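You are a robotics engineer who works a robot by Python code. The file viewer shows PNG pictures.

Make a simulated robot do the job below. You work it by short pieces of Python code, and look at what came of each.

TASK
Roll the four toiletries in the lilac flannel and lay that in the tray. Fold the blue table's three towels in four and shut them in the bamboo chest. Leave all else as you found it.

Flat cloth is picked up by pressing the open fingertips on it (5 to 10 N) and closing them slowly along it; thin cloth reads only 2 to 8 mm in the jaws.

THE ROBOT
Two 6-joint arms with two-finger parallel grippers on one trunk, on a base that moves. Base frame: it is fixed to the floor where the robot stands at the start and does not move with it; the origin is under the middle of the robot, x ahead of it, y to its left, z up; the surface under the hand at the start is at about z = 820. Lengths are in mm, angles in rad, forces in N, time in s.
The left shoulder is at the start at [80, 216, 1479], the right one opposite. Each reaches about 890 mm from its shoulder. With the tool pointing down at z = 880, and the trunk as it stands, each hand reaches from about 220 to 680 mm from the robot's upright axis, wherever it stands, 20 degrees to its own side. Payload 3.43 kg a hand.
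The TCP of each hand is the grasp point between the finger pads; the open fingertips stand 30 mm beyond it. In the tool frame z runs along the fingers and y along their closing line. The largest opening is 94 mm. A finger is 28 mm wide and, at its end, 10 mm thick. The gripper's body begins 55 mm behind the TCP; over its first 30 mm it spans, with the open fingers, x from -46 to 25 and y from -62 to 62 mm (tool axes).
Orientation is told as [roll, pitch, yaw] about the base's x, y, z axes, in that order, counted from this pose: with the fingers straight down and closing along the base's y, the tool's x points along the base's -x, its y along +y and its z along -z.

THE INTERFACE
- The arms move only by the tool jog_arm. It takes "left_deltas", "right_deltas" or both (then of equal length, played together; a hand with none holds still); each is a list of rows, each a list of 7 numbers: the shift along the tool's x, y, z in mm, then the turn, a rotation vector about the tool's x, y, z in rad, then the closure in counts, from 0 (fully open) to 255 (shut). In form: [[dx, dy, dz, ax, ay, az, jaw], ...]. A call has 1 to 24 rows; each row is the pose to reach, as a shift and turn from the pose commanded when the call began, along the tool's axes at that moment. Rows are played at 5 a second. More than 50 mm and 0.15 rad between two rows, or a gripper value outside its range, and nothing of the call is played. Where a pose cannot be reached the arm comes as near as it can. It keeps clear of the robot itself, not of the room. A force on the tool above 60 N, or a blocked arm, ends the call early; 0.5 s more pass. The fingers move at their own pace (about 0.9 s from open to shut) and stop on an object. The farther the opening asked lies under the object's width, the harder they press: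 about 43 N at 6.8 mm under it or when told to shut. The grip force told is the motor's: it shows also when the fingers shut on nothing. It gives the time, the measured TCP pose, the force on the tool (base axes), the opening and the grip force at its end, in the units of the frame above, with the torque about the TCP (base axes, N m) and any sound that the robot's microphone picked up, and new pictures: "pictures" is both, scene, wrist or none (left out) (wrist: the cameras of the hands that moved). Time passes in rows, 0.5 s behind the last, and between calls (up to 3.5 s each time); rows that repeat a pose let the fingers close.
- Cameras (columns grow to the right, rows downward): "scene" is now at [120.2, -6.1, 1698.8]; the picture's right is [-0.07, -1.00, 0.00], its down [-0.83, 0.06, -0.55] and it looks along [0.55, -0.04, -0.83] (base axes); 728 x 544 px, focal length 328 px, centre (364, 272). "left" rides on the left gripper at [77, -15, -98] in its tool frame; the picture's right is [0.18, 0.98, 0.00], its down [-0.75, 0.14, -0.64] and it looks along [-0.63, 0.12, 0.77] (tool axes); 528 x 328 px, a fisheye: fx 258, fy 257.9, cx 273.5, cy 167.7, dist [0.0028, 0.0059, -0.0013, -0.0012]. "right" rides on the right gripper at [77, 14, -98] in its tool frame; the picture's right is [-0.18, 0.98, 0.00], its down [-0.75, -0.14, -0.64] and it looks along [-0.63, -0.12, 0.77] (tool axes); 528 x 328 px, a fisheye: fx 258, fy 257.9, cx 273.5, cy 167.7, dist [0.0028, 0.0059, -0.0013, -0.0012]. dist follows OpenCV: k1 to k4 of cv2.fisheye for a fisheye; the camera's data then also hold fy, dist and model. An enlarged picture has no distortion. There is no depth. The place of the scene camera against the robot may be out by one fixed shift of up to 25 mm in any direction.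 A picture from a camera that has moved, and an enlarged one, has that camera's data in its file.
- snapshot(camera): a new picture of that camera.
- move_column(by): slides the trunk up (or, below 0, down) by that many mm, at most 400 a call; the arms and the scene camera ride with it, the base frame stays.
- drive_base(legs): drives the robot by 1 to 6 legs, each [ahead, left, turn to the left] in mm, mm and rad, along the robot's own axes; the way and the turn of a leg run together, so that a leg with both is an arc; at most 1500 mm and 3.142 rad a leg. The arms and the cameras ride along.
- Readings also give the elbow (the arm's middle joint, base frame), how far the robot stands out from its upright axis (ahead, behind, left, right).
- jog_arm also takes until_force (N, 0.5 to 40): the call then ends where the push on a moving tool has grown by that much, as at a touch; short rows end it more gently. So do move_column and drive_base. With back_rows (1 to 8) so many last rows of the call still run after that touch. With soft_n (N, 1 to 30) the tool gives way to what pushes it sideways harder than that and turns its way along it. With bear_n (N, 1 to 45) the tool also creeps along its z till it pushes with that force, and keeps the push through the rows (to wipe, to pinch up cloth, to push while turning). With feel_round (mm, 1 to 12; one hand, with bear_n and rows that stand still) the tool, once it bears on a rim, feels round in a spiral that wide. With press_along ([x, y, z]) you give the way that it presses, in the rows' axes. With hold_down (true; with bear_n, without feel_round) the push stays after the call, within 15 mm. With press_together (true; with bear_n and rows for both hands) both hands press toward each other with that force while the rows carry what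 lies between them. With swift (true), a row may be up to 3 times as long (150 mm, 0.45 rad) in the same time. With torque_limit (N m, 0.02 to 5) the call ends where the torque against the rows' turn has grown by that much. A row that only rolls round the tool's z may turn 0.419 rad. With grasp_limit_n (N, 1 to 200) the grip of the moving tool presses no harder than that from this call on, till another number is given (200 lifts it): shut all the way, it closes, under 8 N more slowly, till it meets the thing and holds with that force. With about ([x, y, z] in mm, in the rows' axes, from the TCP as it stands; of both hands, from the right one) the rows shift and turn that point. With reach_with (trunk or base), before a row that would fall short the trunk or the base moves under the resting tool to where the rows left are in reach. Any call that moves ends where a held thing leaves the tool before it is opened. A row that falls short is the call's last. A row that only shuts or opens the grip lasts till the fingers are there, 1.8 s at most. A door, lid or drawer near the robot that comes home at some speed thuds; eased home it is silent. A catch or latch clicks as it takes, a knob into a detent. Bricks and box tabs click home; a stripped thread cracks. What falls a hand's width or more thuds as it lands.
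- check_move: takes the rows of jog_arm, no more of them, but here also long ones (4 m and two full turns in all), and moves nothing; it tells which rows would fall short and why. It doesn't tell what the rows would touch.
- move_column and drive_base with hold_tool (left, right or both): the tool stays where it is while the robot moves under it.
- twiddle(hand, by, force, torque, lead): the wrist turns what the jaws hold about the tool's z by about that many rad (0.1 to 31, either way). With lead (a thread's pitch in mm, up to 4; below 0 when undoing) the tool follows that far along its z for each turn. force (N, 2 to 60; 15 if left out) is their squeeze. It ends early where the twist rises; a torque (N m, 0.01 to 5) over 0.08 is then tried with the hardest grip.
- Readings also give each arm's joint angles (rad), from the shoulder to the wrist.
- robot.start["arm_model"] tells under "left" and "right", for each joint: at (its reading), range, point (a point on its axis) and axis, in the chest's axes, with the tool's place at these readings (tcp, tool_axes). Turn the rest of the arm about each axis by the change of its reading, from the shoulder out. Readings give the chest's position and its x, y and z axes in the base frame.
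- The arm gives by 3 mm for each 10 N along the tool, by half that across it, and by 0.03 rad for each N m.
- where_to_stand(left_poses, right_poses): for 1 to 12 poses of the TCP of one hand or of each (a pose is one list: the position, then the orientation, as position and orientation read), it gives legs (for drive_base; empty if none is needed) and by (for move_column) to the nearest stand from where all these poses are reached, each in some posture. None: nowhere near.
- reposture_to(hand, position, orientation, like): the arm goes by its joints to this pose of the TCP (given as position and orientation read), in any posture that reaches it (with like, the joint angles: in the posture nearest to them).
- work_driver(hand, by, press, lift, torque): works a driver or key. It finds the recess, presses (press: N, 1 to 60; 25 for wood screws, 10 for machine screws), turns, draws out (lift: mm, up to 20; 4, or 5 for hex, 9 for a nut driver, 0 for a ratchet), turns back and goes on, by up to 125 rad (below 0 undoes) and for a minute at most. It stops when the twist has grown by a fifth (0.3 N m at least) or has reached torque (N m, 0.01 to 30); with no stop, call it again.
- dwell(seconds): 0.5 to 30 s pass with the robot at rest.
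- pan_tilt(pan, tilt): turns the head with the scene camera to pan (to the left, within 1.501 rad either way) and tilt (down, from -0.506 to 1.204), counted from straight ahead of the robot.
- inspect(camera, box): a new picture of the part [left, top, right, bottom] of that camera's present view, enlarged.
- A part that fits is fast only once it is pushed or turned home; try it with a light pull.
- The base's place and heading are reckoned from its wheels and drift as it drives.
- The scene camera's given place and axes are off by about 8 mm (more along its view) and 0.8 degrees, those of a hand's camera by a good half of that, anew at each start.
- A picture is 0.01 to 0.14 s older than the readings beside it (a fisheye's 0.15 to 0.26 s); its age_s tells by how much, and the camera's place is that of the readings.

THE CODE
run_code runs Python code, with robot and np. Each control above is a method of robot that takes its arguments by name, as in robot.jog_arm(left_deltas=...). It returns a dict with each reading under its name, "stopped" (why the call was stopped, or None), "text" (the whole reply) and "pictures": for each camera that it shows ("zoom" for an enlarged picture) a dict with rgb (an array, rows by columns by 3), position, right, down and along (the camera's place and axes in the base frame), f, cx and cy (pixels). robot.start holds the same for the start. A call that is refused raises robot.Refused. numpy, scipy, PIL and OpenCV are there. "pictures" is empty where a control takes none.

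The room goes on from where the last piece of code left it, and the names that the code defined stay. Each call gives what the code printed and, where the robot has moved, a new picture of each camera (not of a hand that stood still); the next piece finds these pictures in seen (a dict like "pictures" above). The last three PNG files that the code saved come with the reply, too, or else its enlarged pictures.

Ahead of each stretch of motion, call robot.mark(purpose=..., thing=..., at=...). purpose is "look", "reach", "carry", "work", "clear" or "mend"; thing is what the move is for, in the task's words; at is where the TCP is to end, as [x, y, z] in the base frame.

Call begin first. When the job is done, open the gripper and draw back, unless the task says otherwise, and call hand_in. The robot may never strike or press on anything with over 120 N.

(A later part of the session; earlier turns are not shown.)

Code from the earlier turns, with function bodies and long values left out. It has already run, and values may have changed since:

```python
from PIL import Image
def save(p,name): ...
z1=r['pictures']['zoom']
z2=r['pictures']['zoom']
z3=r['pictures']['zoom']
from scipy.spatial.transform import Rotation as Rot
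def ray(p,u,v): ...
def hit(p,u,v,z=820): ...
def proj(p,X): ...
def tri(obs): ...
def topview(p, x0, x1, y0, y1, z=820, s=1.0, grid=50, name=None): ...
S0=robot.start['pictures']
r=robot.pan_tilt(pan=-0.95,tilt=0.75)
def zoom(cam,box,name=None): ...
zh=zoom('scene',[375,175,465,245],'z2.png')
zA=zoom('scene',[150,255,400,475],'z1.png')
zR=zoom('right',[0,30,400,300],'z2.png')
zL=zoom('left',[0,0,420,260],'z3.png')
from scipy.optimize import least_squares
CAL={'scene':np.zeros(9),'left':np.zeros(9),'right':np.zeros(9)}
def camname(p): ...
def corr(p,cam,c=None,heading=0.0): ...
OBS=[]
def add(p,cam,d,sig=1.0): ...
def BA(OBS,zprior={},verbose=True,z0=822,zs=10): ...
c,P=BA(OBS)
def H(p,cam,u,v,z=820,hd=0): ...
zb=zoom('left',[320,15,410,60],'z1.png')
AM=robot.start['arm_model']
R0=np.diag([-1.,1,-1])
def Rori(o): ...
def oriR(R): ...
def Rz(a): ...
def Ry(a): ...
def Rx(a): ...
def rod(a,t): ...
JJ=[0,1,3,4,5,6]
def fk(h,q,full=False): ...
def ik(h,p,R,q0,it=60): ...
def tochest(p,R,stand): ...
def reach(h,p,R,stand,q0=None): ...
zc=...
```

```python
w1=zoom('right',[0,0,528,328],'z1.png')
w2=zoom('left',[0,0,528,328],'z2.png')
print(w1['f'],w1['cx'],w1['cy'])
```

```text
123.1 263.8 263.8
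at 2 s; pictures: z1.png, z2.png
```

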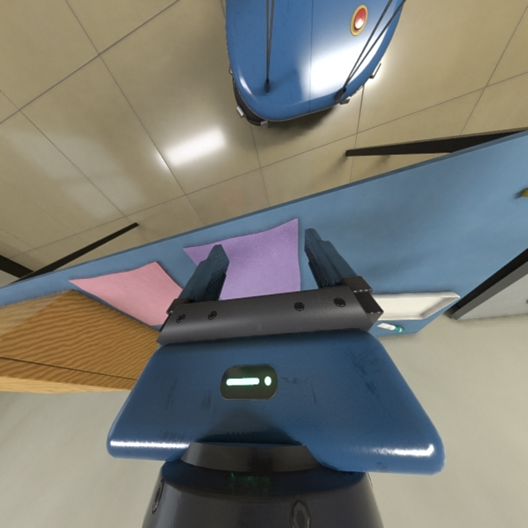

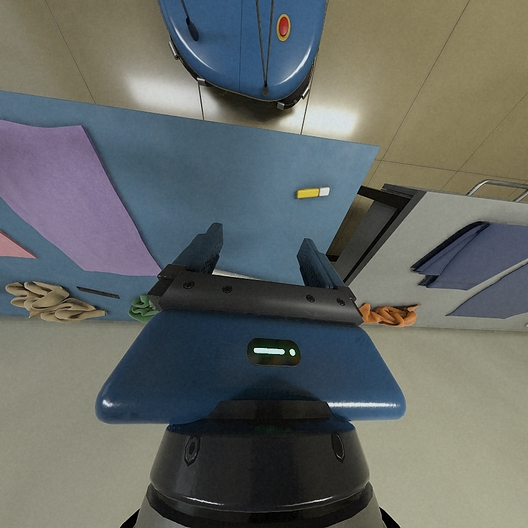

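```python
from scipy.interpolate import PchipInterpolator
from scipy.spatial.transform import Slerp
TH=0.091; RT=Rz(TH)
def B(p): return RT@np.array(p,float)      # table axes -> base
def T(p): return RT.T@np.array(p,float)
def RR(yaw=0,tilt=0,roll=0): return RT@Ry(tilt)@Rx(roll)@Rz(yaw)@R0   # tilt<0: fingers point away from the robot
LAST=dict(r) if 'left_position' in r else dict(robot.start)
JAW={'left':94.,'right':94.}
def upd(r):
    global LAST
    if 'left_position' in r: LAST=r
    return r
def pose(h): return np.array(LAST[h+'_position'],float),Rori(LAST[h+'_orientation'])
def stand():
    x,y,hd=LAST['robot x, y, heading'];c=LAST['chest position'];return (c[0],c[1],hd,c[2])
def cnt(w): return float(np.clip(255*(1-w/94.),0,255))
def show(r=None):
    r=r or LAST
    print('t',r['t'],'stopped',r.get('stopped'),'| stand T',np.round(T([*r['robot x, y, heading'][:2],0])[:2]),'hd',round(r['robot x, y, heading'][2]-TH,3),'zc',r['chest position'][2])
    for h in ('left','right'):
        Rr=RT.T@Rori(r[h+'_orientation'])
        print(' ',h,'T',np.round(T(r[h+'_position']),1),'z',np.round(Rr[:,2],2),'y',np.round(Rr[:,1],2),'F',np.round(T(r[h+'_contact_force']),1),'w',r[h+'_width'],'g',r[h+'_grip_force'])
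    for l in r['text'].split('\n'):
        if any(k in l.lower() for k in ('sound','short','stop','heard','click','thud','left the','note','bump')): print('  >>',l)
def plan(wl=None,wr=None,step=40,astep=0.12,ease=True,n=None):
    # waypoints: (posT, R or None, jaw_mm or None[, step]); both lists of equal length
    W={h:w for h,w in (('left',wl),('right',wr)) if w}
    K=len(next(iter(W.values())));D={}
    for h,w in W.items():
        assert len(w)==K
        p,R=pose(h);ps=[p];Rs=[R];js=[JAW[h]];st=[]
        for a in w:
            ps.append(ps[-1] if a[0] is None else B(a[0]));Rs.append(Rs[-1] if a[1] is None else a[1]);js.append(js[-1] if a[2] is None else a[2]);st.append(a[3] if len(a)>3 else step)
        D[h]=(np.array(ps),Rot.from_matrix(np.array(Rs)),np.array(js,float),st)
    dt=np.zeros(K)
    for h,(ps,Rs,js,st) in D.items():
        for k in range(K):
            dt[k]=max(dt[k],np.linalg.norm(ps[k+1]-ps[k])/st[k],(Rs[k+1]*Rs[k].inv()).magnitude()/astep,abs(js[k+1]-js[k])/22,0.5)
    t=np.concatenate([[0],np.cumsum(dt)])
    N=n or int(np.ceil(t[-1]+(1.0 if ease else 0)))
    while True:
        s=np.arange(1,N+1)/N
        if ease and N>=4:
            v=np.ones(N);v[0]=0.55;v[-1]=0.45;s=np.cumsum(v)/v.sum()
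        tt=np.clip(s*t[-1],0,t[-1]);out={};ok=True
        for h,(ps,Rs,js,st) in D.items():
            if K==1: P=ps[0]+(ps[1]-ps[0])*s[:,None]
            else: P=T_interp(t,ps,tt)
            Q=Slerp(t,Rs)(tt);Jw=np.interp(tt,t,js)
            out[h]=[(P[i],Q[i].as_matrix(),Jw[i]) for i in range(N)]
            Pa=np.vstack([ps[:1],P]);Qa=Rot.concatenate([Rs[0],Q])
            if np.linalg.norm(np.diff(Pa,axis=0),axis=1).max()>49 or (Qa[1:]*Qa[:-1].inv()).magnitude().max()>0.147: ok=False
        if ok: return out
        N+=1
def T_interp(t,ps,tt): return PchipInterpolator(t,ps@RT)(tt)@RT.T
def rows(h,seq,ref=None):
    p,R=ref or pose(h)
    return [[*map(float,R.T@(a-p)),*map(float,Rot.from_matrix(R.T@b).as_rotvec()),cnt(j)] for a,b,j in seq]
def verify(pl,st=None,rob=True):
    st=st or stand();good=True
    for h,seq in pl.items():
        q=np.array(LAST[h+'_joint angles']);mm=9;bad=[];jump=0
        for i,(p,R,j) in enumerate(seq):
            ok,q2,mg=reach(h,p,R,st,q);mm=min(mm,mg);jump=max(jump,np.abs(q2-q).max());q=q2
            if not ok: bad.append(i)
        print(h,len(seq),'rows; margin',round(mm,2),'maxjump',round(jump,2),'bad',bad,'q',np.round(q,2));good&=not bad
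    if rob:
        N=len(next(iter(pl.values())));idx=np.unique(np.linspace(0,N-1,min(N,24)).round().astype(int))
        c=robot.check_move(**{h+'_deltas':rows(h,[s[i] for i in idx]) for h,s in pl.items()});print('check:',c['text'][:500])
    return good
def run(pl,pictures='none',**kw):
    N=len(next(iter(pl.values())));nc=int(np.ceil(N/24));e=np.linspace(0,N,nc+1).round().astype(int)
    for a,b in zip(e[:-1],e[1:]):
        args={h+'_deltas':rows(h,s[a:b]) for h,s in pl.items()}
        if pictures!='none' and b==N: args['pictures']=pictures
        r=upd(robot.jog_arm(**args,**kw))
        for h,s in pl.items(): JAW[h]=s[b-1][2]
        if r['stopped']: break
    return r
def mark(purpose,thing,at): robot.mark(purpose=purpose,thing=thing,at=[float(x) for x in np.round(B(at),1)])
def C(p,cam): return corr(p,cam,heading=LAST['robot x, y, heading'][2])
def toT(p):
    q=dict(p)
    for k in ('position','right','down','along'): q[k]=T(p[k])
    return q
def snap(cam):
    return toT(C(robot.snapshot(camera=cam)['pictures'][cam],cam))
def Z(cam,box,name=None): return toT(C(zoom(cam,box,name),cam))
def HT(p,u,v,z=820): return np.round(hit(p,u,v,z),1)
balm=T([473.2,251.2,0]);print(balm)
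pl=plan(wl=[([balm[0],balm[1],925],RR(-1.31-TH),48)])
if verify(pl):
    mark('look','toiletries',T(pose('left')[0]))
    upd(robot.pan_tilt(pan=0.0,tilt=1.0))
    mark('reach','lip balm',[balm[0],balm[1],857])
    r=run(pl);show()
    w=Z('left',[0,0,528,328],'z1.png')
```

```text
[494.06973065 207.15883098   0.        ]
left 12 rows; margin 0.03 maxjump 0.14 bad [] q [ 0.09  0.11  0.    1.61  0.   -1.71 -1.4 ]
check: every row is in reach
t 6.4 stopped None | stand T [1. 2.] hd -0.092 zc 1478.6
  left T [494.1 207.3 924.7] z [-0.  0. -1.] y [ 0.99  0.17 -0.  ] F [-1.4  1.7 -0.6] w 47.1 g 0.0
  right T [ 411.2 -268.6  971.2] z [ 0.  0. -1.] y [0.09 1.   0.  ] F [-0.  -0.1 -0.2] w 93.9 g 0.0
at 6 s; pictures: scene, left, z1.png
```

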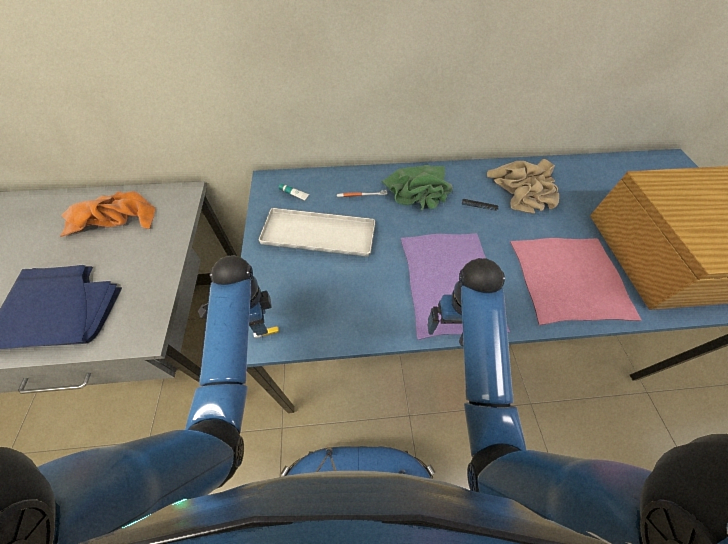

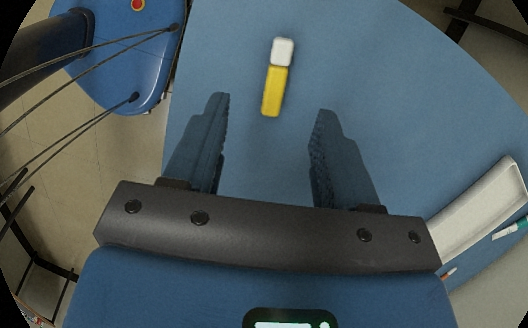

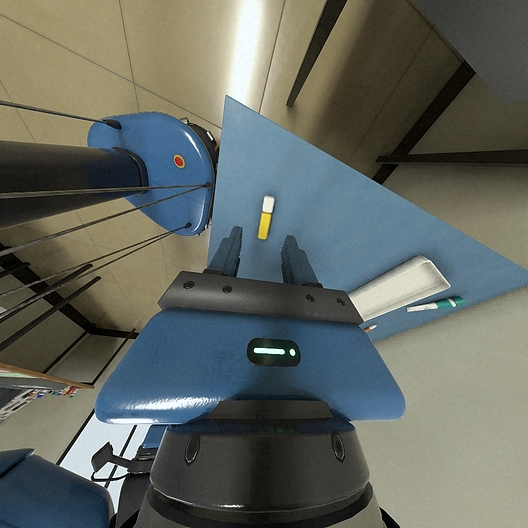

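```python
zLc=toT(corr(zL,'left'));zRc=toT(corr(zR,'right'));w2c=toT(corr(w2,'left'))
print('att L',tri([(w,208,185),(zLc,392,132),(zRc,345,98)]))
print('att R',tri([(w,190,231),(zLc,290,55),(zRc,267,88)]))
def plane(p,a,b):
    n=np.cross(ray(p,*a),ray(p,*b));n/=np.linalg.norm(n);return n,n@p['position']
def at_z(pl1,pl2,z):
    return np.round(np.linalg.solve(np.array([pl1[0],pl2[0],[0,0,1]]),[pl1[1],pl2[1],z]))
for a in ((0,196),(0,232)):
  for b in ((378,0),(400,0)):
    print(a,b,[at_z(plane(w,(208,185),a),plane(zLc,(392,132),b),z) for z in (400,820,1200)])
for a in ((0,285),(0,305)):
    print(a,[at_z(plane(w,(190,231),a),plane(zLc,(290,55),(270,0)),z) for z in (400,820,1200)])
print('column foot',[HT(w,147,172,z) for z in (250,300,350)])
zz=Z('left',[220,20,340,140],'z2.png')
z5=Z('left',[0,0,200,200],'z3.png')
```

```text
att L (array([243.85940786,  90.78043865, 320.29068087]), [array([-0.2,  1.3]), array([2.7, 2. ]), array([-0.6, -0.7])])
att R (array([ 155.83449923, -175.98009166,  322.72071826]), [array([-1. , -2.2]), array([-8.4, -5.5]), array([2. , 3.8])])
(0, 196) (378, 0) [array([ 51.,  24., 400.]), array([-493., -158.,  820.]), array([-985., -322., 1200.])]
(0, 196) (400, 0) [array([193.,  84., 400.]), array([ 88.,  92., 820.]), array([  -7.,   98., 1200.])]
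(0, 232) (378, 0) [array([172.,  59., 400.]), array([  2., -14., 820.]), array([-152.,  -80., 1200.])]
(0, 232) (400, 0) [array([215.,  85., 400.]), array([179.,  92., 820.]), array([ 146.,   99., 1200.])]
(0, 285) [array([ 220., -119.,  400.]), array([-113., -213.,  820.]), array([-415., -298., 1200.])]
(0, 305) [array([ 212., -123.,  400.]), array([  51., -135.,  820.]), array([ -94., -147., 1200.])]
column foot [array([-71.6,  27.2, 250. ]), array([-36.7,  43.5, 300. ]), array([ -1.8,  59.8, 350. ])]
at 6 s; pictures: z2.png, z3.png
```

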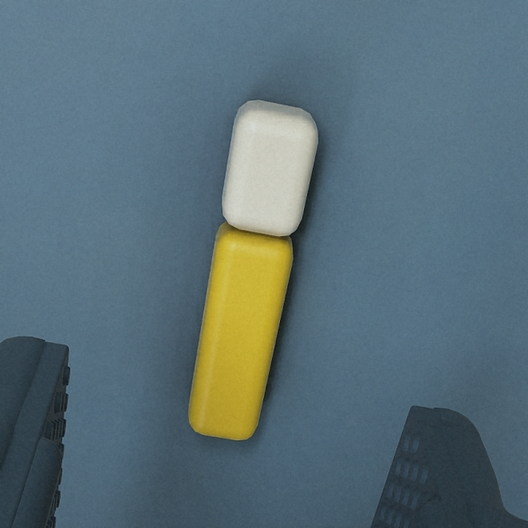

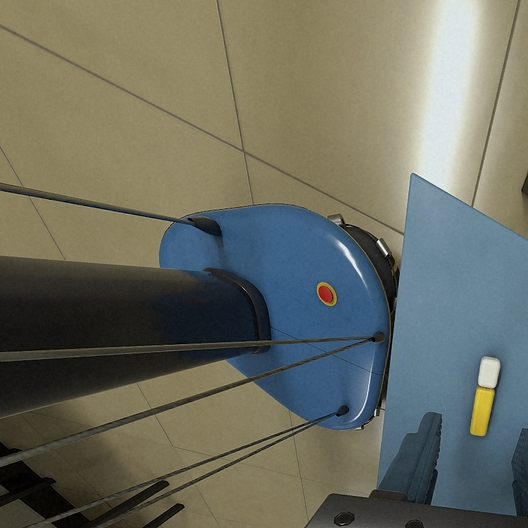

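```python
zbc=toT(corr(zb,'left'))
print(tri([(zz,260,226),(zbc,277,288)]))
for z in (828,832,836): print(z,HT(zz,279,104,z),HT(zz,222,437,z),HT(zz,226,160,z),HT(zz,316,165,z),HT(zbc,372,270,z),HT(zbc,82,298,z))
def Rg(close_ang,t_ax,t_cl,h):
    # closing line at angle close_ang (T frame); t_ax: lean forward about the item's axis; t_cl: lean about closing line (fingers to +v if >0)
    return RT@Rz(close_ang)@Ry(-t_ax)@Rx(t_cl)@Rz(-np.pi/2 if h=='left' else np.pi/2)@R0
def ST(u,v,zc,hd=0): p=B([u,v,0]);return (p[0],p[1],TH+hd,zc)
for zc in (1380,1340,1300):
  for v in (-150,-190):
    st=ST(295,v,zc);o=[]
    for nm,h,p,ca,tc in (('paste','left',[1046,155,850],-0.52,0.25),('brush','left',[1012,-85,850],0.0,-0.15),('comb','right',[927,-527,850],-0.37,0)):
        t=[ta for ta in np.arange(0,0.8,0.05) if reach(h,B(p),Rg(ca,ta,tc,h),st)[2]>0.25 and reach(h,B(p),Rg(ca,ta,tc,h),st)[0]]
        o.append((nm,round(t[0],2) if t else None))
    print(zc,v,o)
```

```text
(array([493.76733437, 222.73597224, 821.11056668]), [array([-0.3, -0.1]), array([0. , 0.1])])
828 [488.3 245.9 828. ] [501.9 178.4 828. ] [482.5 233.6 828. ] [498.7 238.8 828. ] [486.9 240.9 828. ] [499.4 174.  828. ]
832 [487.8 246.6 832. ] [501.2 180.5 832. ] [482.2 234.5 832. ] [498.1 239.6 832. ] [486.5 239.1 832. ] [498.7 173.  832. ]
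836 [487.4 247.2 836. ] [500.5 182.5 836. ] [481.9 235.5 836. ] [497.5 240.5 836. ] [486.  237.2 836. ] [498.1 172.  836. ]
1380 -150 [('paste', np.float64(0.4)), ('brush', np.float64(0.3)), ('comb', np.float64(0.0))]
1380 -190 [('paste', np.float64(0.45)), ('brush', np.float64(0.25)), ('comb', np.float64(0.0))]
1340 -150 [('paste', np.float64(0.2)), ('brush', np.float64(0.15)), ('comb', np.float64(0.0))]
1340 -190 [('paste', np.float64(0.25)), ('brush', np.float64(0.15)), ('comb', np.float64(0.0))]
1300 -150 [('paste', np.float64(0.1)), ('brush', np.float64(0.1)), ('comb', np.float64(0.0))]
1300 -190 [('paste', np.float64(0.15)), ('brush', np.float64(0.05)), ('comb', np.float64(0.05))]
at 6 s; pictures: none, as the robot has not moved
```

```python
Rb=RR(-np.pi/2+0.19)
r=run(plan(wl=[([494.8,210,856],Rb,36)],step=25));show()
def grip(hs,lim,w=0,n=1,**kw):
    a={h+'_deltas':[[0,0,0,0,0,0,cnt(w)]]*n for h in hs}
    r=upd(robot.jog_arm(**a,grasp_limit_n=lim,**kw))
    for h in hs: JAW[h]=w
    return r
r=grip(['left'],12);show()
mark('carry','lip balm',[648,-405,865])
r=run(plan(wl=[([494.8,205,900],None,None),([470,130,945],RR(-np.pi/2,-0.1),None)],step=35));show()
```

```text
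t 8.1 stopped None | stand T [1. 2.] hd -0.092 zc 1478.7
  left T [494.5 209.6 864. ] z [-0.01 -0.   -1.  ] y [ 0.98  0.19 -0.01] F [-1.8  1.  18.4] w 35.6 g 1.2
  right T [ 409.  -269.1  971.6] z [ 0.  0. -1.] y [0.09 1.   0.  ] F [0.1 1.1 1.5] w 93.9 g 0.0
t 10.6 stopped None | stand T [1. 2.] hd -0.092 zc 1478.6
  left T [494.2 209.2 864.2] z [ 0. -0. -1.] y [0.98 0.18 0.  ] F [-5.4 -0.1 18.5] w 0.0 g 3.1
  right T [ 409.1 -269.3  971.9] z [ 0.  0. -1.] y [0.09 1.   0.  ] F [0.1 1.1 1.4] w 93.9 g 0.0
t 12.0 stopped None | stand T [1. 2.] hd -0.092 zc 1478.6
  left T [470.7 130.1 937.7] z [ 0.1  0.  -1. ] y [1.  0.  0.1] F [ 1.4  2.5 -0.7] w 0.0 g 0.1
  right T [ 411.1 -268.8  971.5] z [ 0.  0. -1.] y [0.09 1.   0.  ] F [1.4 0.8 2.3] w 93.9 g 0.1
at 12 s; pictures: scene, left
```

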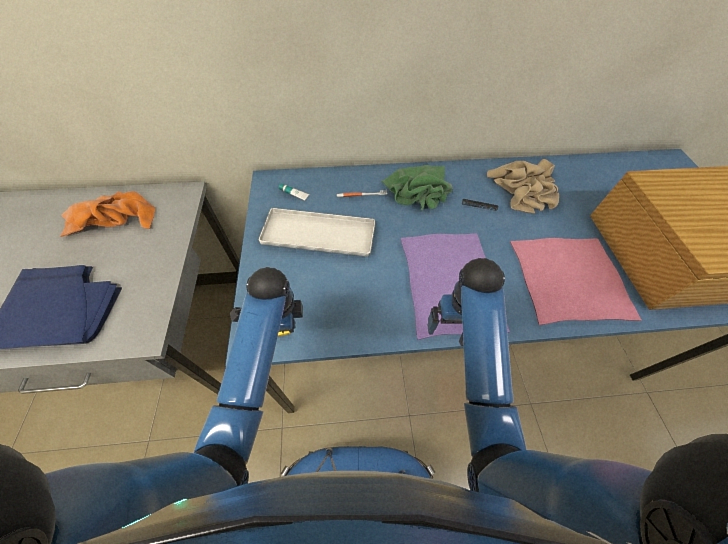

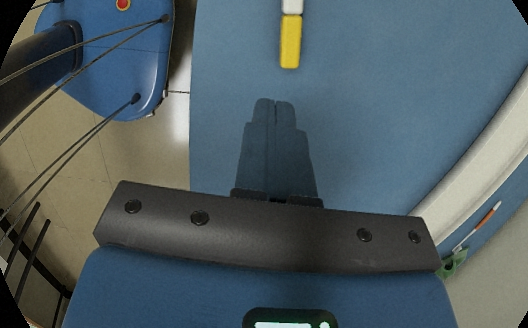

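```python
s=snap('left');p,R=pose('left')
for tp in ([0,0,30],[14,0,30],[-14,0,30],[0,0,0],[0,0,40]): print(tp,proj(s,T(p+R@np.array(tp))))
zz2=Z('left',[220,0,360,140],'z1.png')
zs=Z('scene',[230,280,330,355],'z2.png')
print(HT(s,290,68,828),HT(s,292,14,828))
print(tri([(s,292,14),(zz,260,226),(zbc,277,288)]))
```

```text
[0, 0, 30] [[272.77002456 126.33907386]]
[14, 0, 30] [[277.49850926 105.11733864]]
[-14, 0, 30] [[268.5065819  145.65488756]]
[0, 0, 0] [[272.47328124 158.24119425]]
[0, 0, 40] [[272.84981117 117.96298043]]
[493.7 141.7 828. ] [485.4 187.1 828. ]
(array([489.39368905, 209.7872683 , 834.09755035]), [array([ 13.1, -25.9]), array([-43.2,  75.2]), array([-27.8, -16. ])])
at 12 s; pictures: z1.png, z2.png
```

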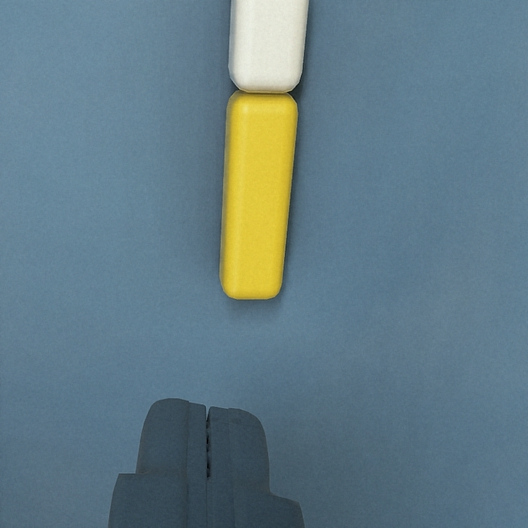

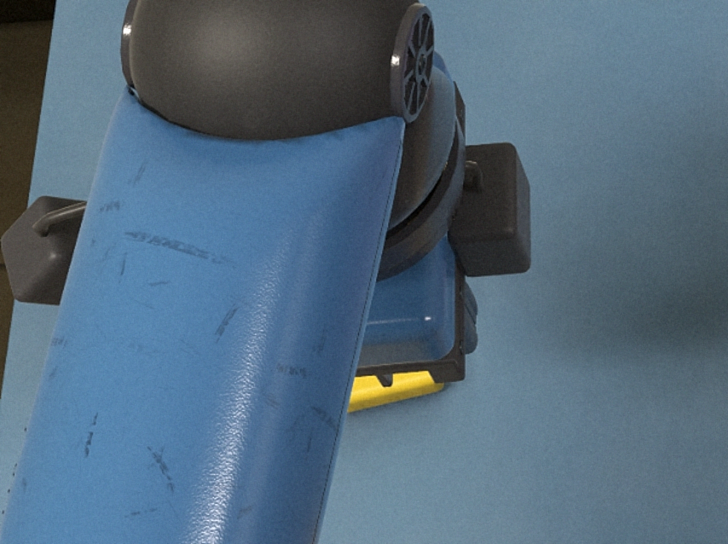

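```python
w3=Z('left',[0,0,528,328],'z1.png')
sc=snap('scene')
print('corner',tri([(w2c,378,145),(z5,412,173)]),tri([(w2c,378,145),(w,225,95)]))
print('balm end',tri([(zz2,252,299),(zs,445,385)]))
print('balm end0',tri([(zz,222,437),(zbc,80,300)]),tri([(zz,279,101),(zbc,375,275)]))
print(HT(zz2,252,299,828),HT(zz2,264,92,828),HT(zs,445,385,828))
print(s['position'],zz['position'],zbc['position'])
Image.fromarray(np.hstack([w2['rgb'],w['rgb']]).astype(np.uint8)).resize((1584,792)).save('z2.png')
print(LAST['text'])
```

```text
corner (array([407.50593991, 316.85997825, 795.15591446]), [array([ 0.1, -0.1]), array([0.2, 0.3])]) (array([407.30873141, 315.95458926, 796.83983097]), [array([ 0.4, -0.4]), array([0.5, 0.6])])
balm end (array([491.14615021, 140.95918495, 820.49106025]), [array([-13. ,  -9.8]), array([  3.6, -11. ])])
balm end0 (array([501.93219236, 175.25817569, 821.79338675]), [array([-4.2, -1.7]), array([-0.9,  4.8])]) (array([488.70469377, 245.21294534, 821.50339829]), [array([-0.3, -0.1]), array([0. , 0.1])])
[493.6 141.3 828. ] [485.6 186.7 828. ] [483.5 140.9 828. ]
[ 447.1165489   205.85561661 1034.57560475] [ 467.70907794  279.6012663  1023.53311747] [ 450.865263     99.00935563 1127.93459342]
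t: 12.0
left_position: [456.9, 172.3, 937.7]
left_orientation: [0.099, 0.002, -1.478]
left_contact_force: [1.2, 2.6, -0.7]
left_torque: [-0.48, 0.19, 0.12]
left_width: 0.0
left_grip_force: 0.1
left_joint angles: [-0.126, 0.01, 0.0, 1.754, -0.023, -1.669, -1.356]
left_elbow: [121.0, 210.0, 1117.0]
right_position: [433.8, -230.3, 971.5]
right_orientation: [0.0, 0.0, 0.0]
right_contact_force: [1.3, 0.9, 2.3]
right_torque: [-0.32, 0.1, 0.13]
right_width: 93.9
right_grip_force: 0.1
right_joint angles: [0.04, 0.009, 0.0, 1.868, 0.0, -1.876, -0.04]
right_elbow: [120.0, -217.0, 1117.0]
left joints allow a turn about the tool's z of: [1.571, -4.363]
trunk travel left (down, up): [-810.0, 30.0]
robot x, y, heading: [0.9, 1.8, -0.001]
stands out: [500.0, 330.0, 300.0, 300.0]
chest position: [0.1, -0.4, 1478.6]
chest axes: [[1.0, 0.0, 0.0], [0.0, 1.0, 0.0002], [0.0, -0.0002, 1.0]]
head pan, tilt: [-0.002, 1.0]
at 12 s; pictures: z1.png, z2.png
```

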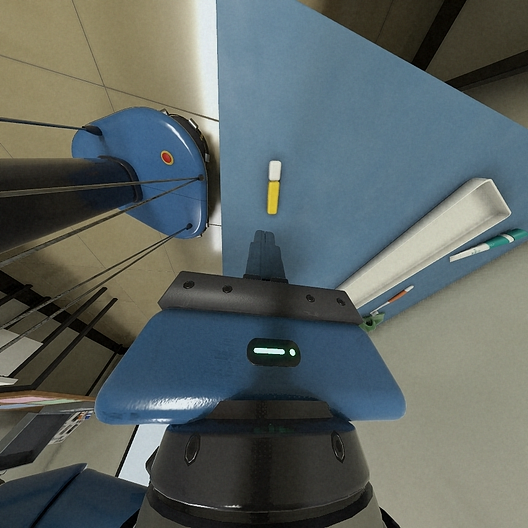

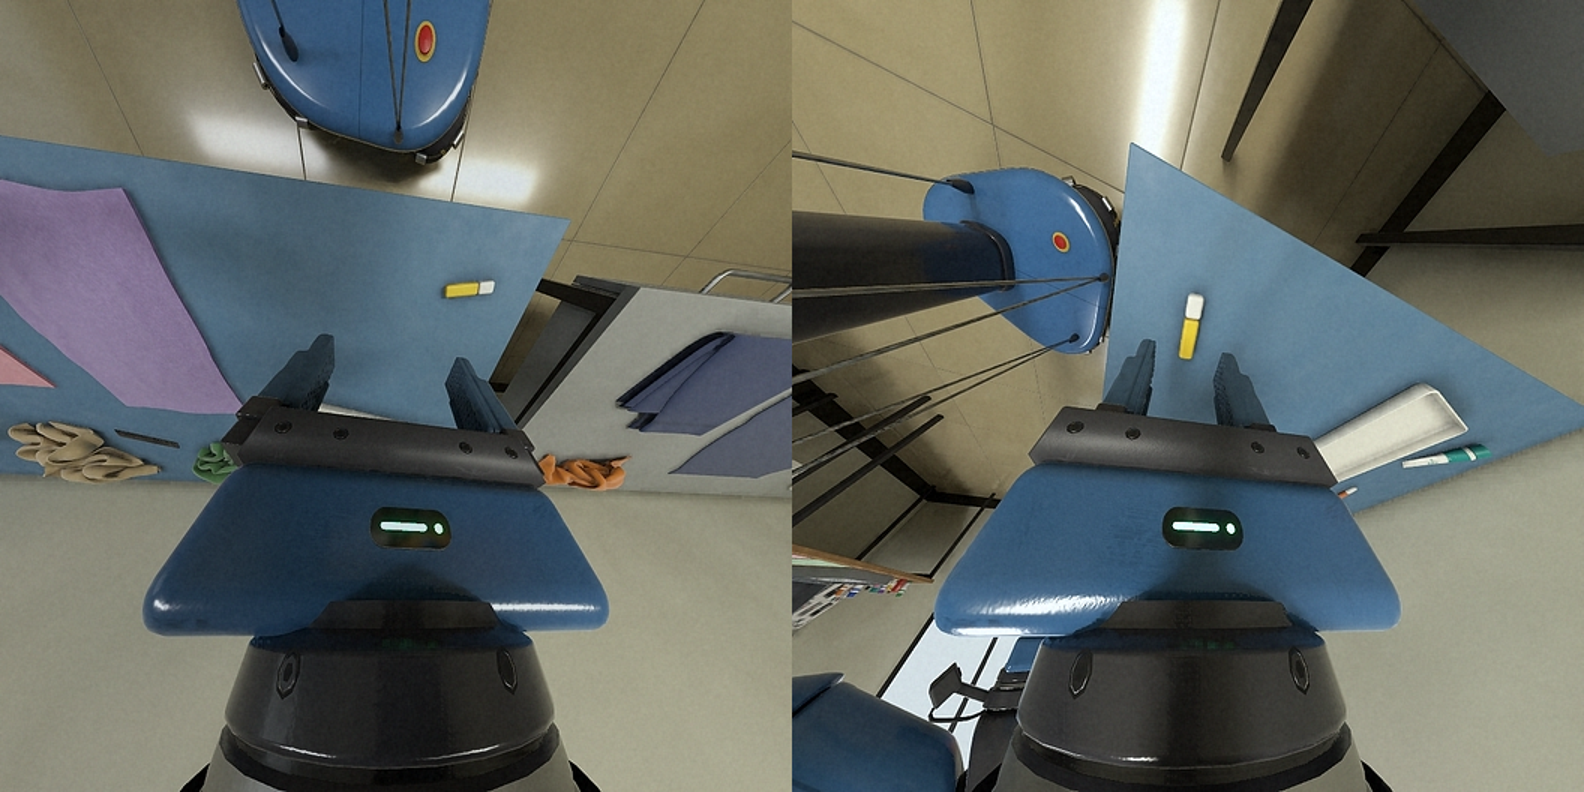

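```python
LOG=[]
def upd(r):
    global LAST
    if 'left_position' in r:
        LAST=r; LOG.append({k:v for k,v in r.items() if k!='pictures'})
    return r
mark('mend','lip balm',[488,172,857])
Rb=RR(-np.pi/2+0.175)
r=run(plan(wl=[([488,172,895],Rb,62)],step=25));show()
s_a=snap('left');save(s_a,'z1.png')
print(HT(s_a,275,100,828))
```

```text
t 13.2 stopped None | stand T [1. 2.] hd -0.092 zc 1478.6
  left T [488.5 172.4 894. ] z [ 0. -0. -1.] y [0.98 0.18 0.  ] F [-0.9  1.3 -0.5] w 62.0 g 0.1
  right T [ 411.3 -268.5  971.3] z [ 0.  0. -1.] y [0.09 1.   0.  ] F [1.4 0.9 2.3] w 93.9 g 0.1
[490.  172.7 828. ]
at 13 s; pictures: scene, left, z1.png
```

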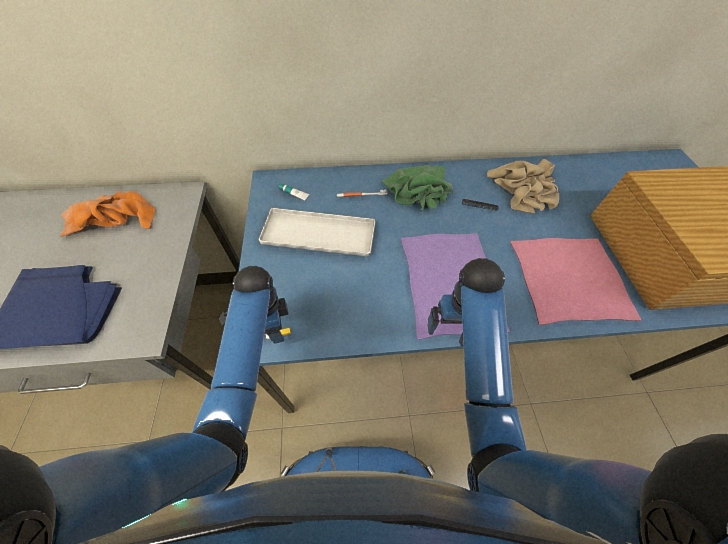

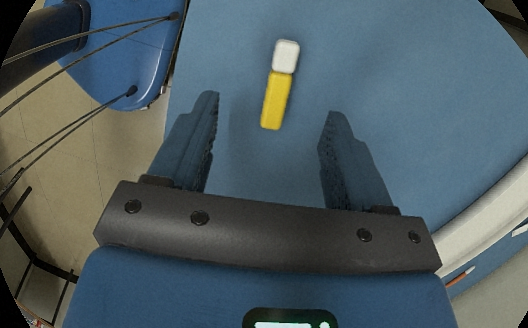

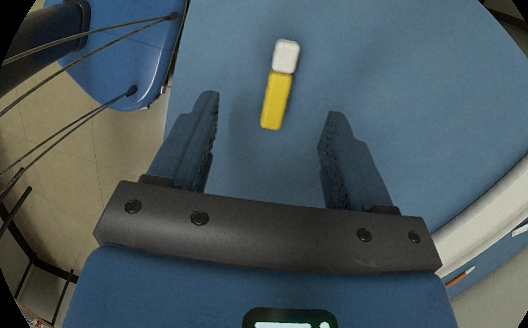

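```python
show()
zz3=Z('left',[220,25,340,145],'z1.png')
print(tri([(s,290,68),(s_a,270,129)]),tri([(s,292,14),(s_a,282,72)]))
```

```text
t 13.2 stopped None | stand T [1. 2.] hd -0.092 zc 1478.6
  left T [488.5 172.4 894. ] z [ 0. -0. -1.] y [0.98 0.18 0.  ] F [-0.9  1.3 -0.5] w 62.0 g 0.1
  right T [ 411.3 -268.5  971.3] z [ 0.  0. -1.] y [0.09 1.   0.  ] F [1.4 0.9 2.3] w 93.9 g 0.1
(array([500.21145499, 133.32626853, 801.17628667]), [array([0.5, 0.2]), array([-0.5, -0.2])]) (array([491.24074295, 184.32969734, 797.60441284]), [array([0.3, 0.1]), array([-0.3, -0.2])])
at 13 s; pictures: z1.png
```

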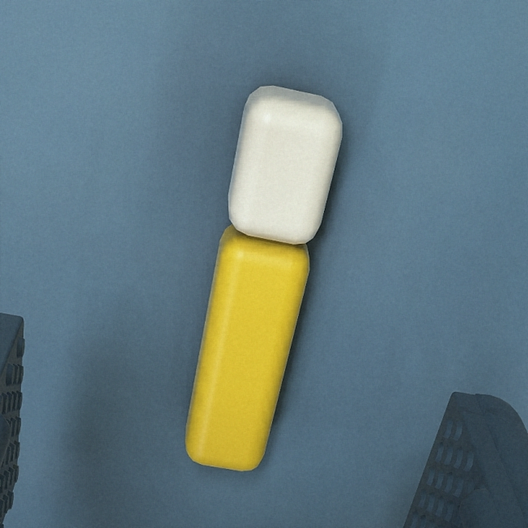

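```python
s_b=snap('left')
print(s_a['position'],s_b['position'],zz3['position'])
print(tri([(zz2,252,299),(zz3,221,470)]),tri([(zz2,264,92),(zz3,268,236)]))
print(np.abs(s_a['rgb'].astype(int)-s_b['rgb']).mean())
Image.fromarray(np.vstack([s_a['rgb'],s_b['rgb']]).astype(np.uint8)).save('z2.png')
for l in LOG[-1:]: print(l['text'])
```

```text
[461.04190847 245.07038259 992.33901866] [461.04190847 245.07038259 992.33901866] [461.04190847 245.07038259 992.33901866]
(array([499.97018285, 133.25594335, 802.50362339]), [array([1.9, 0.6]), array([-2.3, -1.2])]) (array([491.69253587, 183.63062388, 795.49797167]), [array([0.2, 0.2]), array([-0.2, -0.1])])
6.870297872012811
t: 13.2
left_position: [470.8, 216.1, 894.0]
left_orientation: [0.004, -0.004, -1.302]
left_contact_force: [-1.0, 1.2, -0.5]
left_torque: [-0.08, -0.16, 0.06]
left_width: 62.0
left_grip_force: 0.1
left_joint angles: [0.002, 0.093, 0.0, 1.525, 0.003, -1.613, -1.306]
left_elbow: [151.0, 216.0, 1121.0]
right_position: [434.0, -230.0, 971.3]
right_orientation: [0.0, 0.0, 0.0]
right_contact_force: [1.3, 1.0, 2.3]
right_torque: [-0.34, 0.11, 0.15]
right_width: 93.9
right_grip_force: 0.1
right_joint angles: [0.04, 0.009, 0.0, 1.868, 0.0, -1.874, -0.04]
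right_elbow: [120.0, -217.0, 1117.0]
left joints allow a turn about the tool's z of: [1.571, -4.189]
trunk travel left (down, up): [-810.0, 30.0]
robot x, y, heading: [0.9, 1.8, -0.001]
stands out: [520.0, 330.0, 320.0, 300.0]
chest position: [0.5, 0.0, 1478.6]
chest axes: [[1.0, 0.0, -0.0004], [0.0, 1.0, 0.0], [0.0004, 0.0, 1.0]]
head pan, tilt: [-0.002, 1.0]
at 13 s; pictures: z2.png
```

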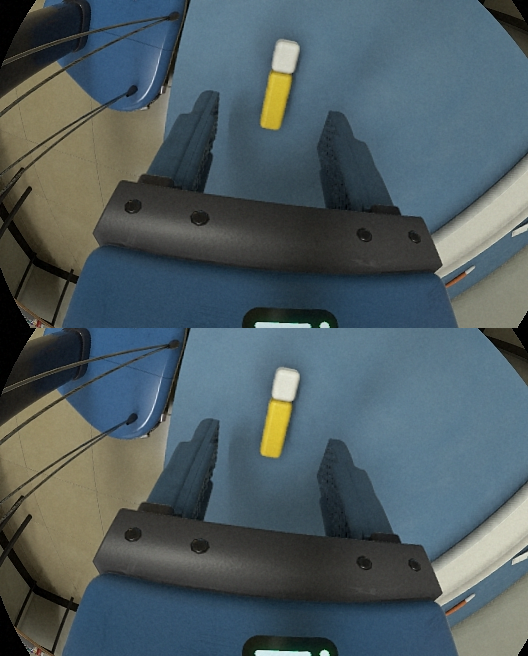

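```python
zs2=Z('scene',[230,280,330,355],'z1.png')
w4=Z('left',[0,0,528,328])
Image.fromarray(np.hstack([w3['rgb'],w4['rgb']]).astype(np.uint8)).resize((1584,792),Image.LANCZOS).save('z2.png')
ims=[topview(p,380,900,0,400,z=820,s=1.0,grid=50) for p in (w2c,w,w3,w4)]
Image.fromarray(np.hstack(ims)).save('z3.png')
```

```text
at 13 s; pictures: z1.png, z2.png, z3.png
```

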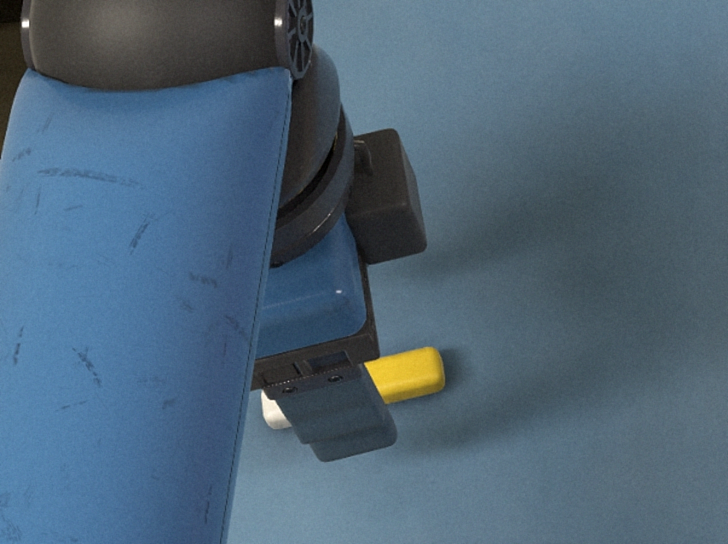

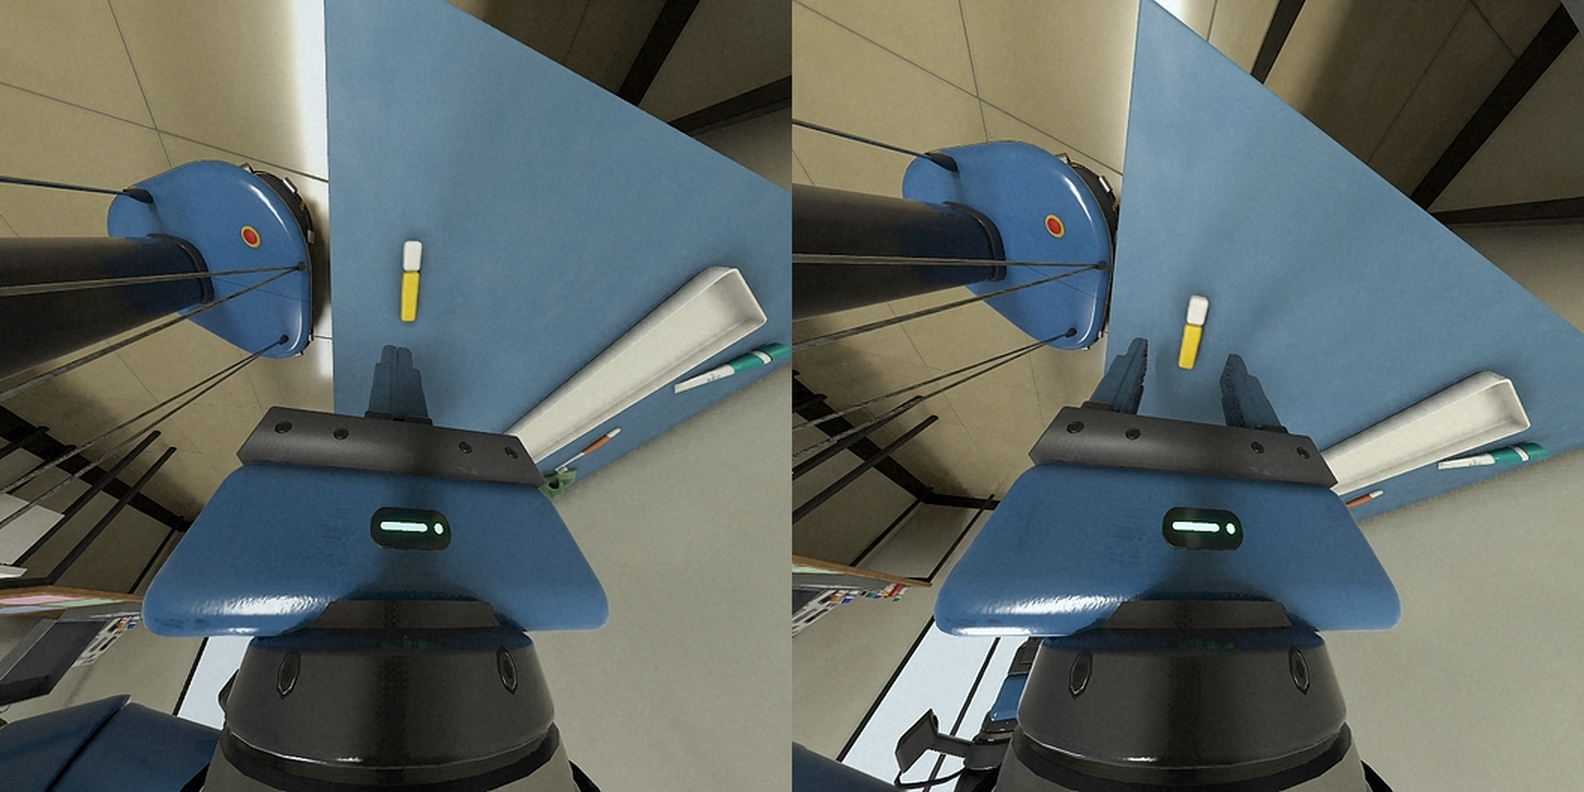

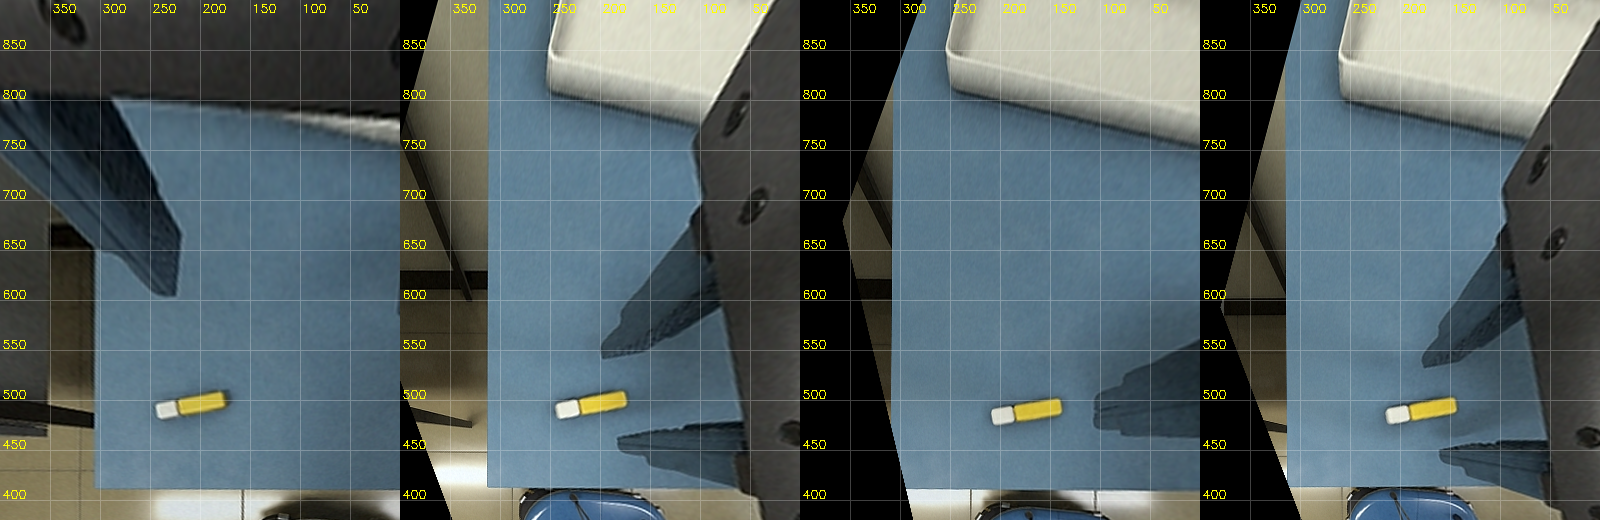

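```python
r=run(plan(wl=[([491.5,170,835],None,None)],step=5,ease=False),until_force=6);print(r['text'])
show()
zs2=Z('scene',[230,280,330,355],'z1.png')
```

```text
t: 15.8
left_position: [472.5, 213.8, 850.4]
left_orientation: [0.002, -0.002, -1.304]
left_contact_force: [-0.5, 2.6, 1.9]
left_torque: [-0.22, 0.07, 0.17]
left_width: 62.0
left_grip_force: 0.5
left_joint angles: [-0.003, 0.117, 0.0, 1.358, 0.002, -1.473, -1.3]
left_elbow: [159.0, 215.0, 1123.0]
right_position: [434.1, -230.0, 971.1]
right_orientation: [0.0, 0.0, 0.0]
right_contact_force: [2.2, 1.1, 1.4]
right_torque: [-0.42, 0.18, 0.09]
right_width: 93.9
right_grip_force: 0.1
right_joint angles: [0.04, 0.009, 0.0, 1.868, 0.0, -1.874, -0.04]
right_elbow: [120.0, -217.0, 1117.0]
left joints allow a turn about the tool's z of: [1.571, -4.189]
trunk travel left (down, up): [-810.0, 30.0]
robot x, y, heading: [1.0, 1.8, -0.001]
stands out: [520.0, 330.0, 310.0, 300.0]
chest position: [0.6, 0.0, 1478.6]
chest axes: [[1.0, 0.0, -0.0004], [0.0, 1.0, 0.0], [0.0004, 0.0, 1.0]]
head pan, tilt: [-0.002, 1.0]
stopped in row 11 (left hand): the force on the tool changed by as much as was asked; the commanded pose now lies on the row's line, as far along as the tool got
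t 15.8 stopped stopped in row 11 (left hand): the force on the tool changed by as much as was asked; the commanded pose now lies on the row's line, as far along as the tool got | stand T [1. 2.] hd -0.092 zc 1478.6
  left T [490.  170.  850.4] z [ 0. -0. -1.] y [0.98 0.17 0.  ] F [-0.3  2.6  1.9] w 62.0 g 0.5
  right T [ 411.4 -268.5  971.1] z [ 0.  0. -1.] y [0.09 1.   0.  ] F [2.3 0.9 1.4] w 93.9 g 0.1
  >> stopped in row 11 (left hand): the force on the tool changed by as much as was asked; the commanded pose now lies on the row's line, as far along as the tool got
at 16 s; pictures: scene, left, z1.png
```

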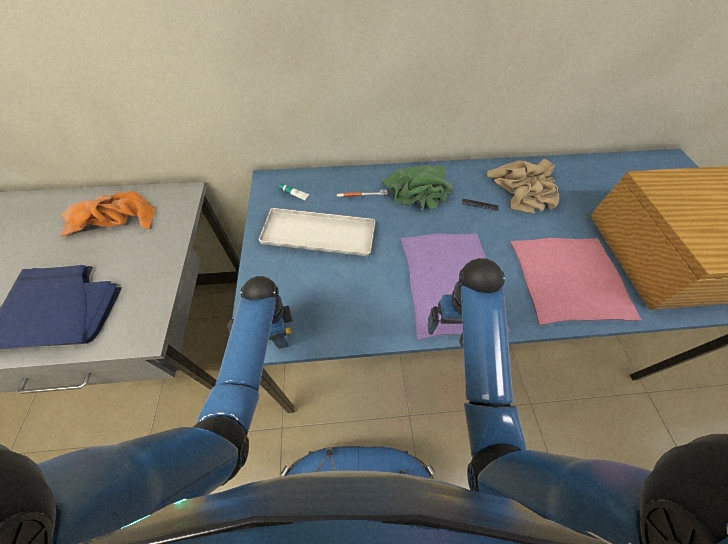

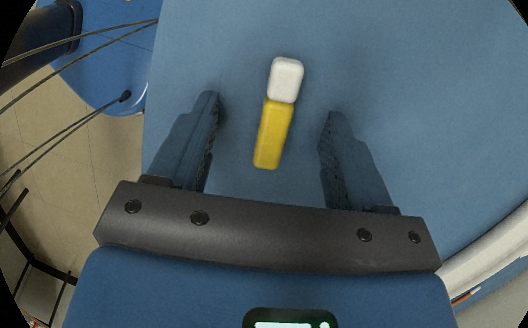

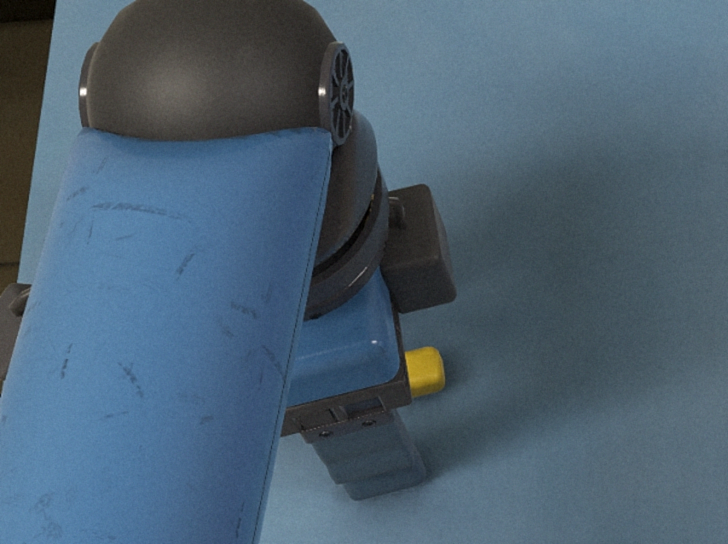

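```python
s5=snap('left');zz5=Z('left',[210,45,350,185],'z1.png');w5=Z('left',[0,0,528,328],'z2.png')
print(tri([(s_b,270,129),(s5,266,169)]),tri([(s_b,287,40),(s5,287,57)]),tri([(s_b,282,72),(s5,280,101)]))
ims=[topview(p,380,900,0,400,z=820,s=1.0,grid=50) for p in (w,w3,w4,w5)]
Image.fromarray(np.hstack(ims)).save('z3.png')
```

```text
(array([490.38945162, 160.74442846, 848.40195917]), [array([-0.8, -0.1]), array([1. , 0.1])]) (array([477.14649146, 220.45381232, 857.6344833 ]), [array([-1.4, -0. ]), array([2.1, 0.1])]) (array([481.53306024, 202.56881512, 856.83515835]), [array([-1.3, -0.1]), array([1.9, 0.2])])
at 16 s; pictures: z1.png, z2.png, z3.png
```

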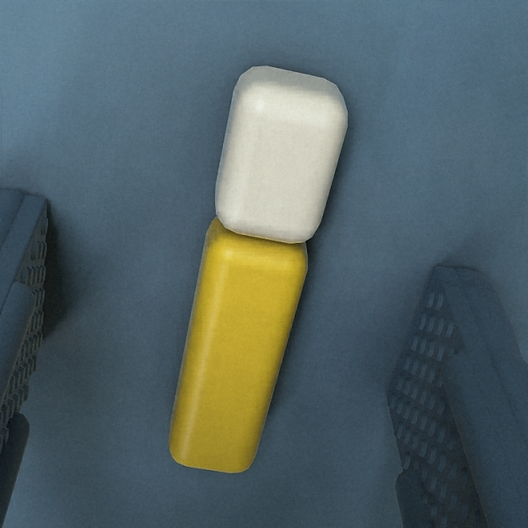

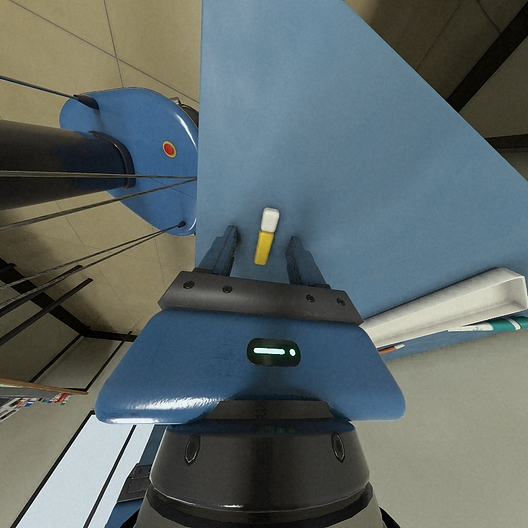

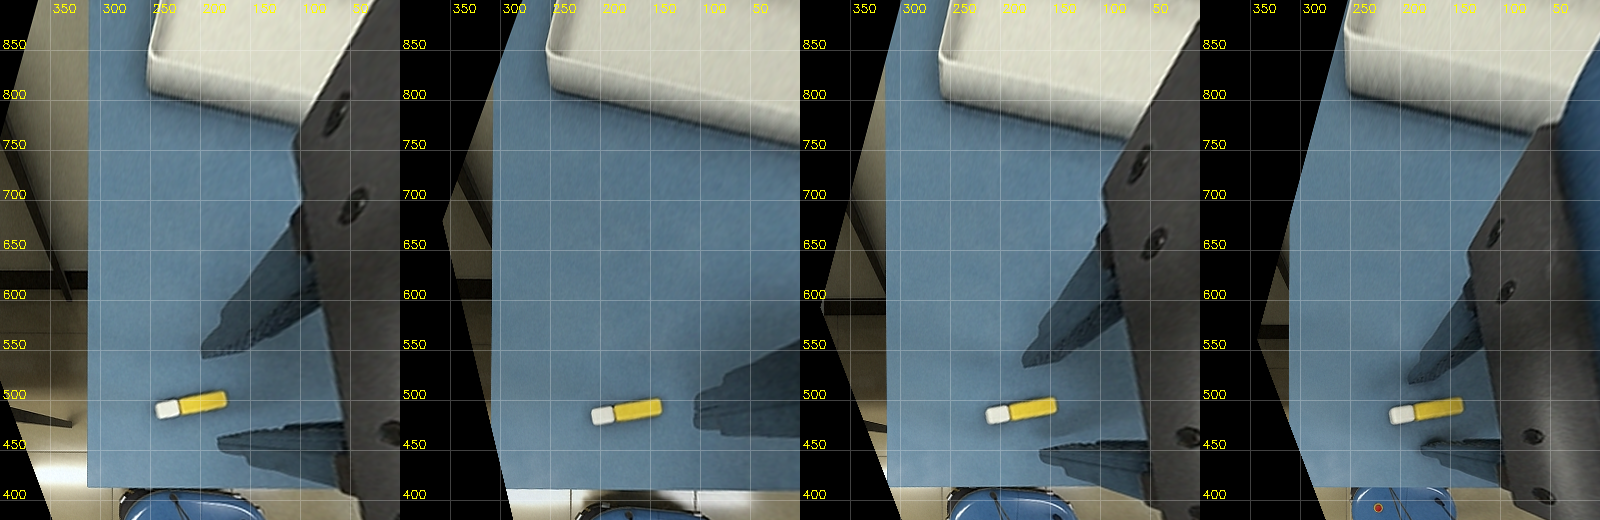

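```python
r=upd(robot.jog_arm(left_deltas=[[0,0,-2.5,0,0,0,cnt(62)],[0,0,-2.5,0,0,0,255]],grasp_limit_n=12));JAW['left']=0;show()
```

```text
t 19.7 stopped None | stand T [1. 2.] hd -0.092 zc 1478.6
  left T [490.7 170.5 852.5] z [ 0.  0. -1.] y [0.98 0.17 0.  ] F [-0.   0.8 -1.7] w 15.2 g 11.6
  right T [ 411.2 -268.5  971.2] z [ 0.  0. -1.] y [0.09 1.   0.  ] F [2.1 2.5 1.6] w 93.9 g 0.0
at 20 s; pictures: scene, left
```

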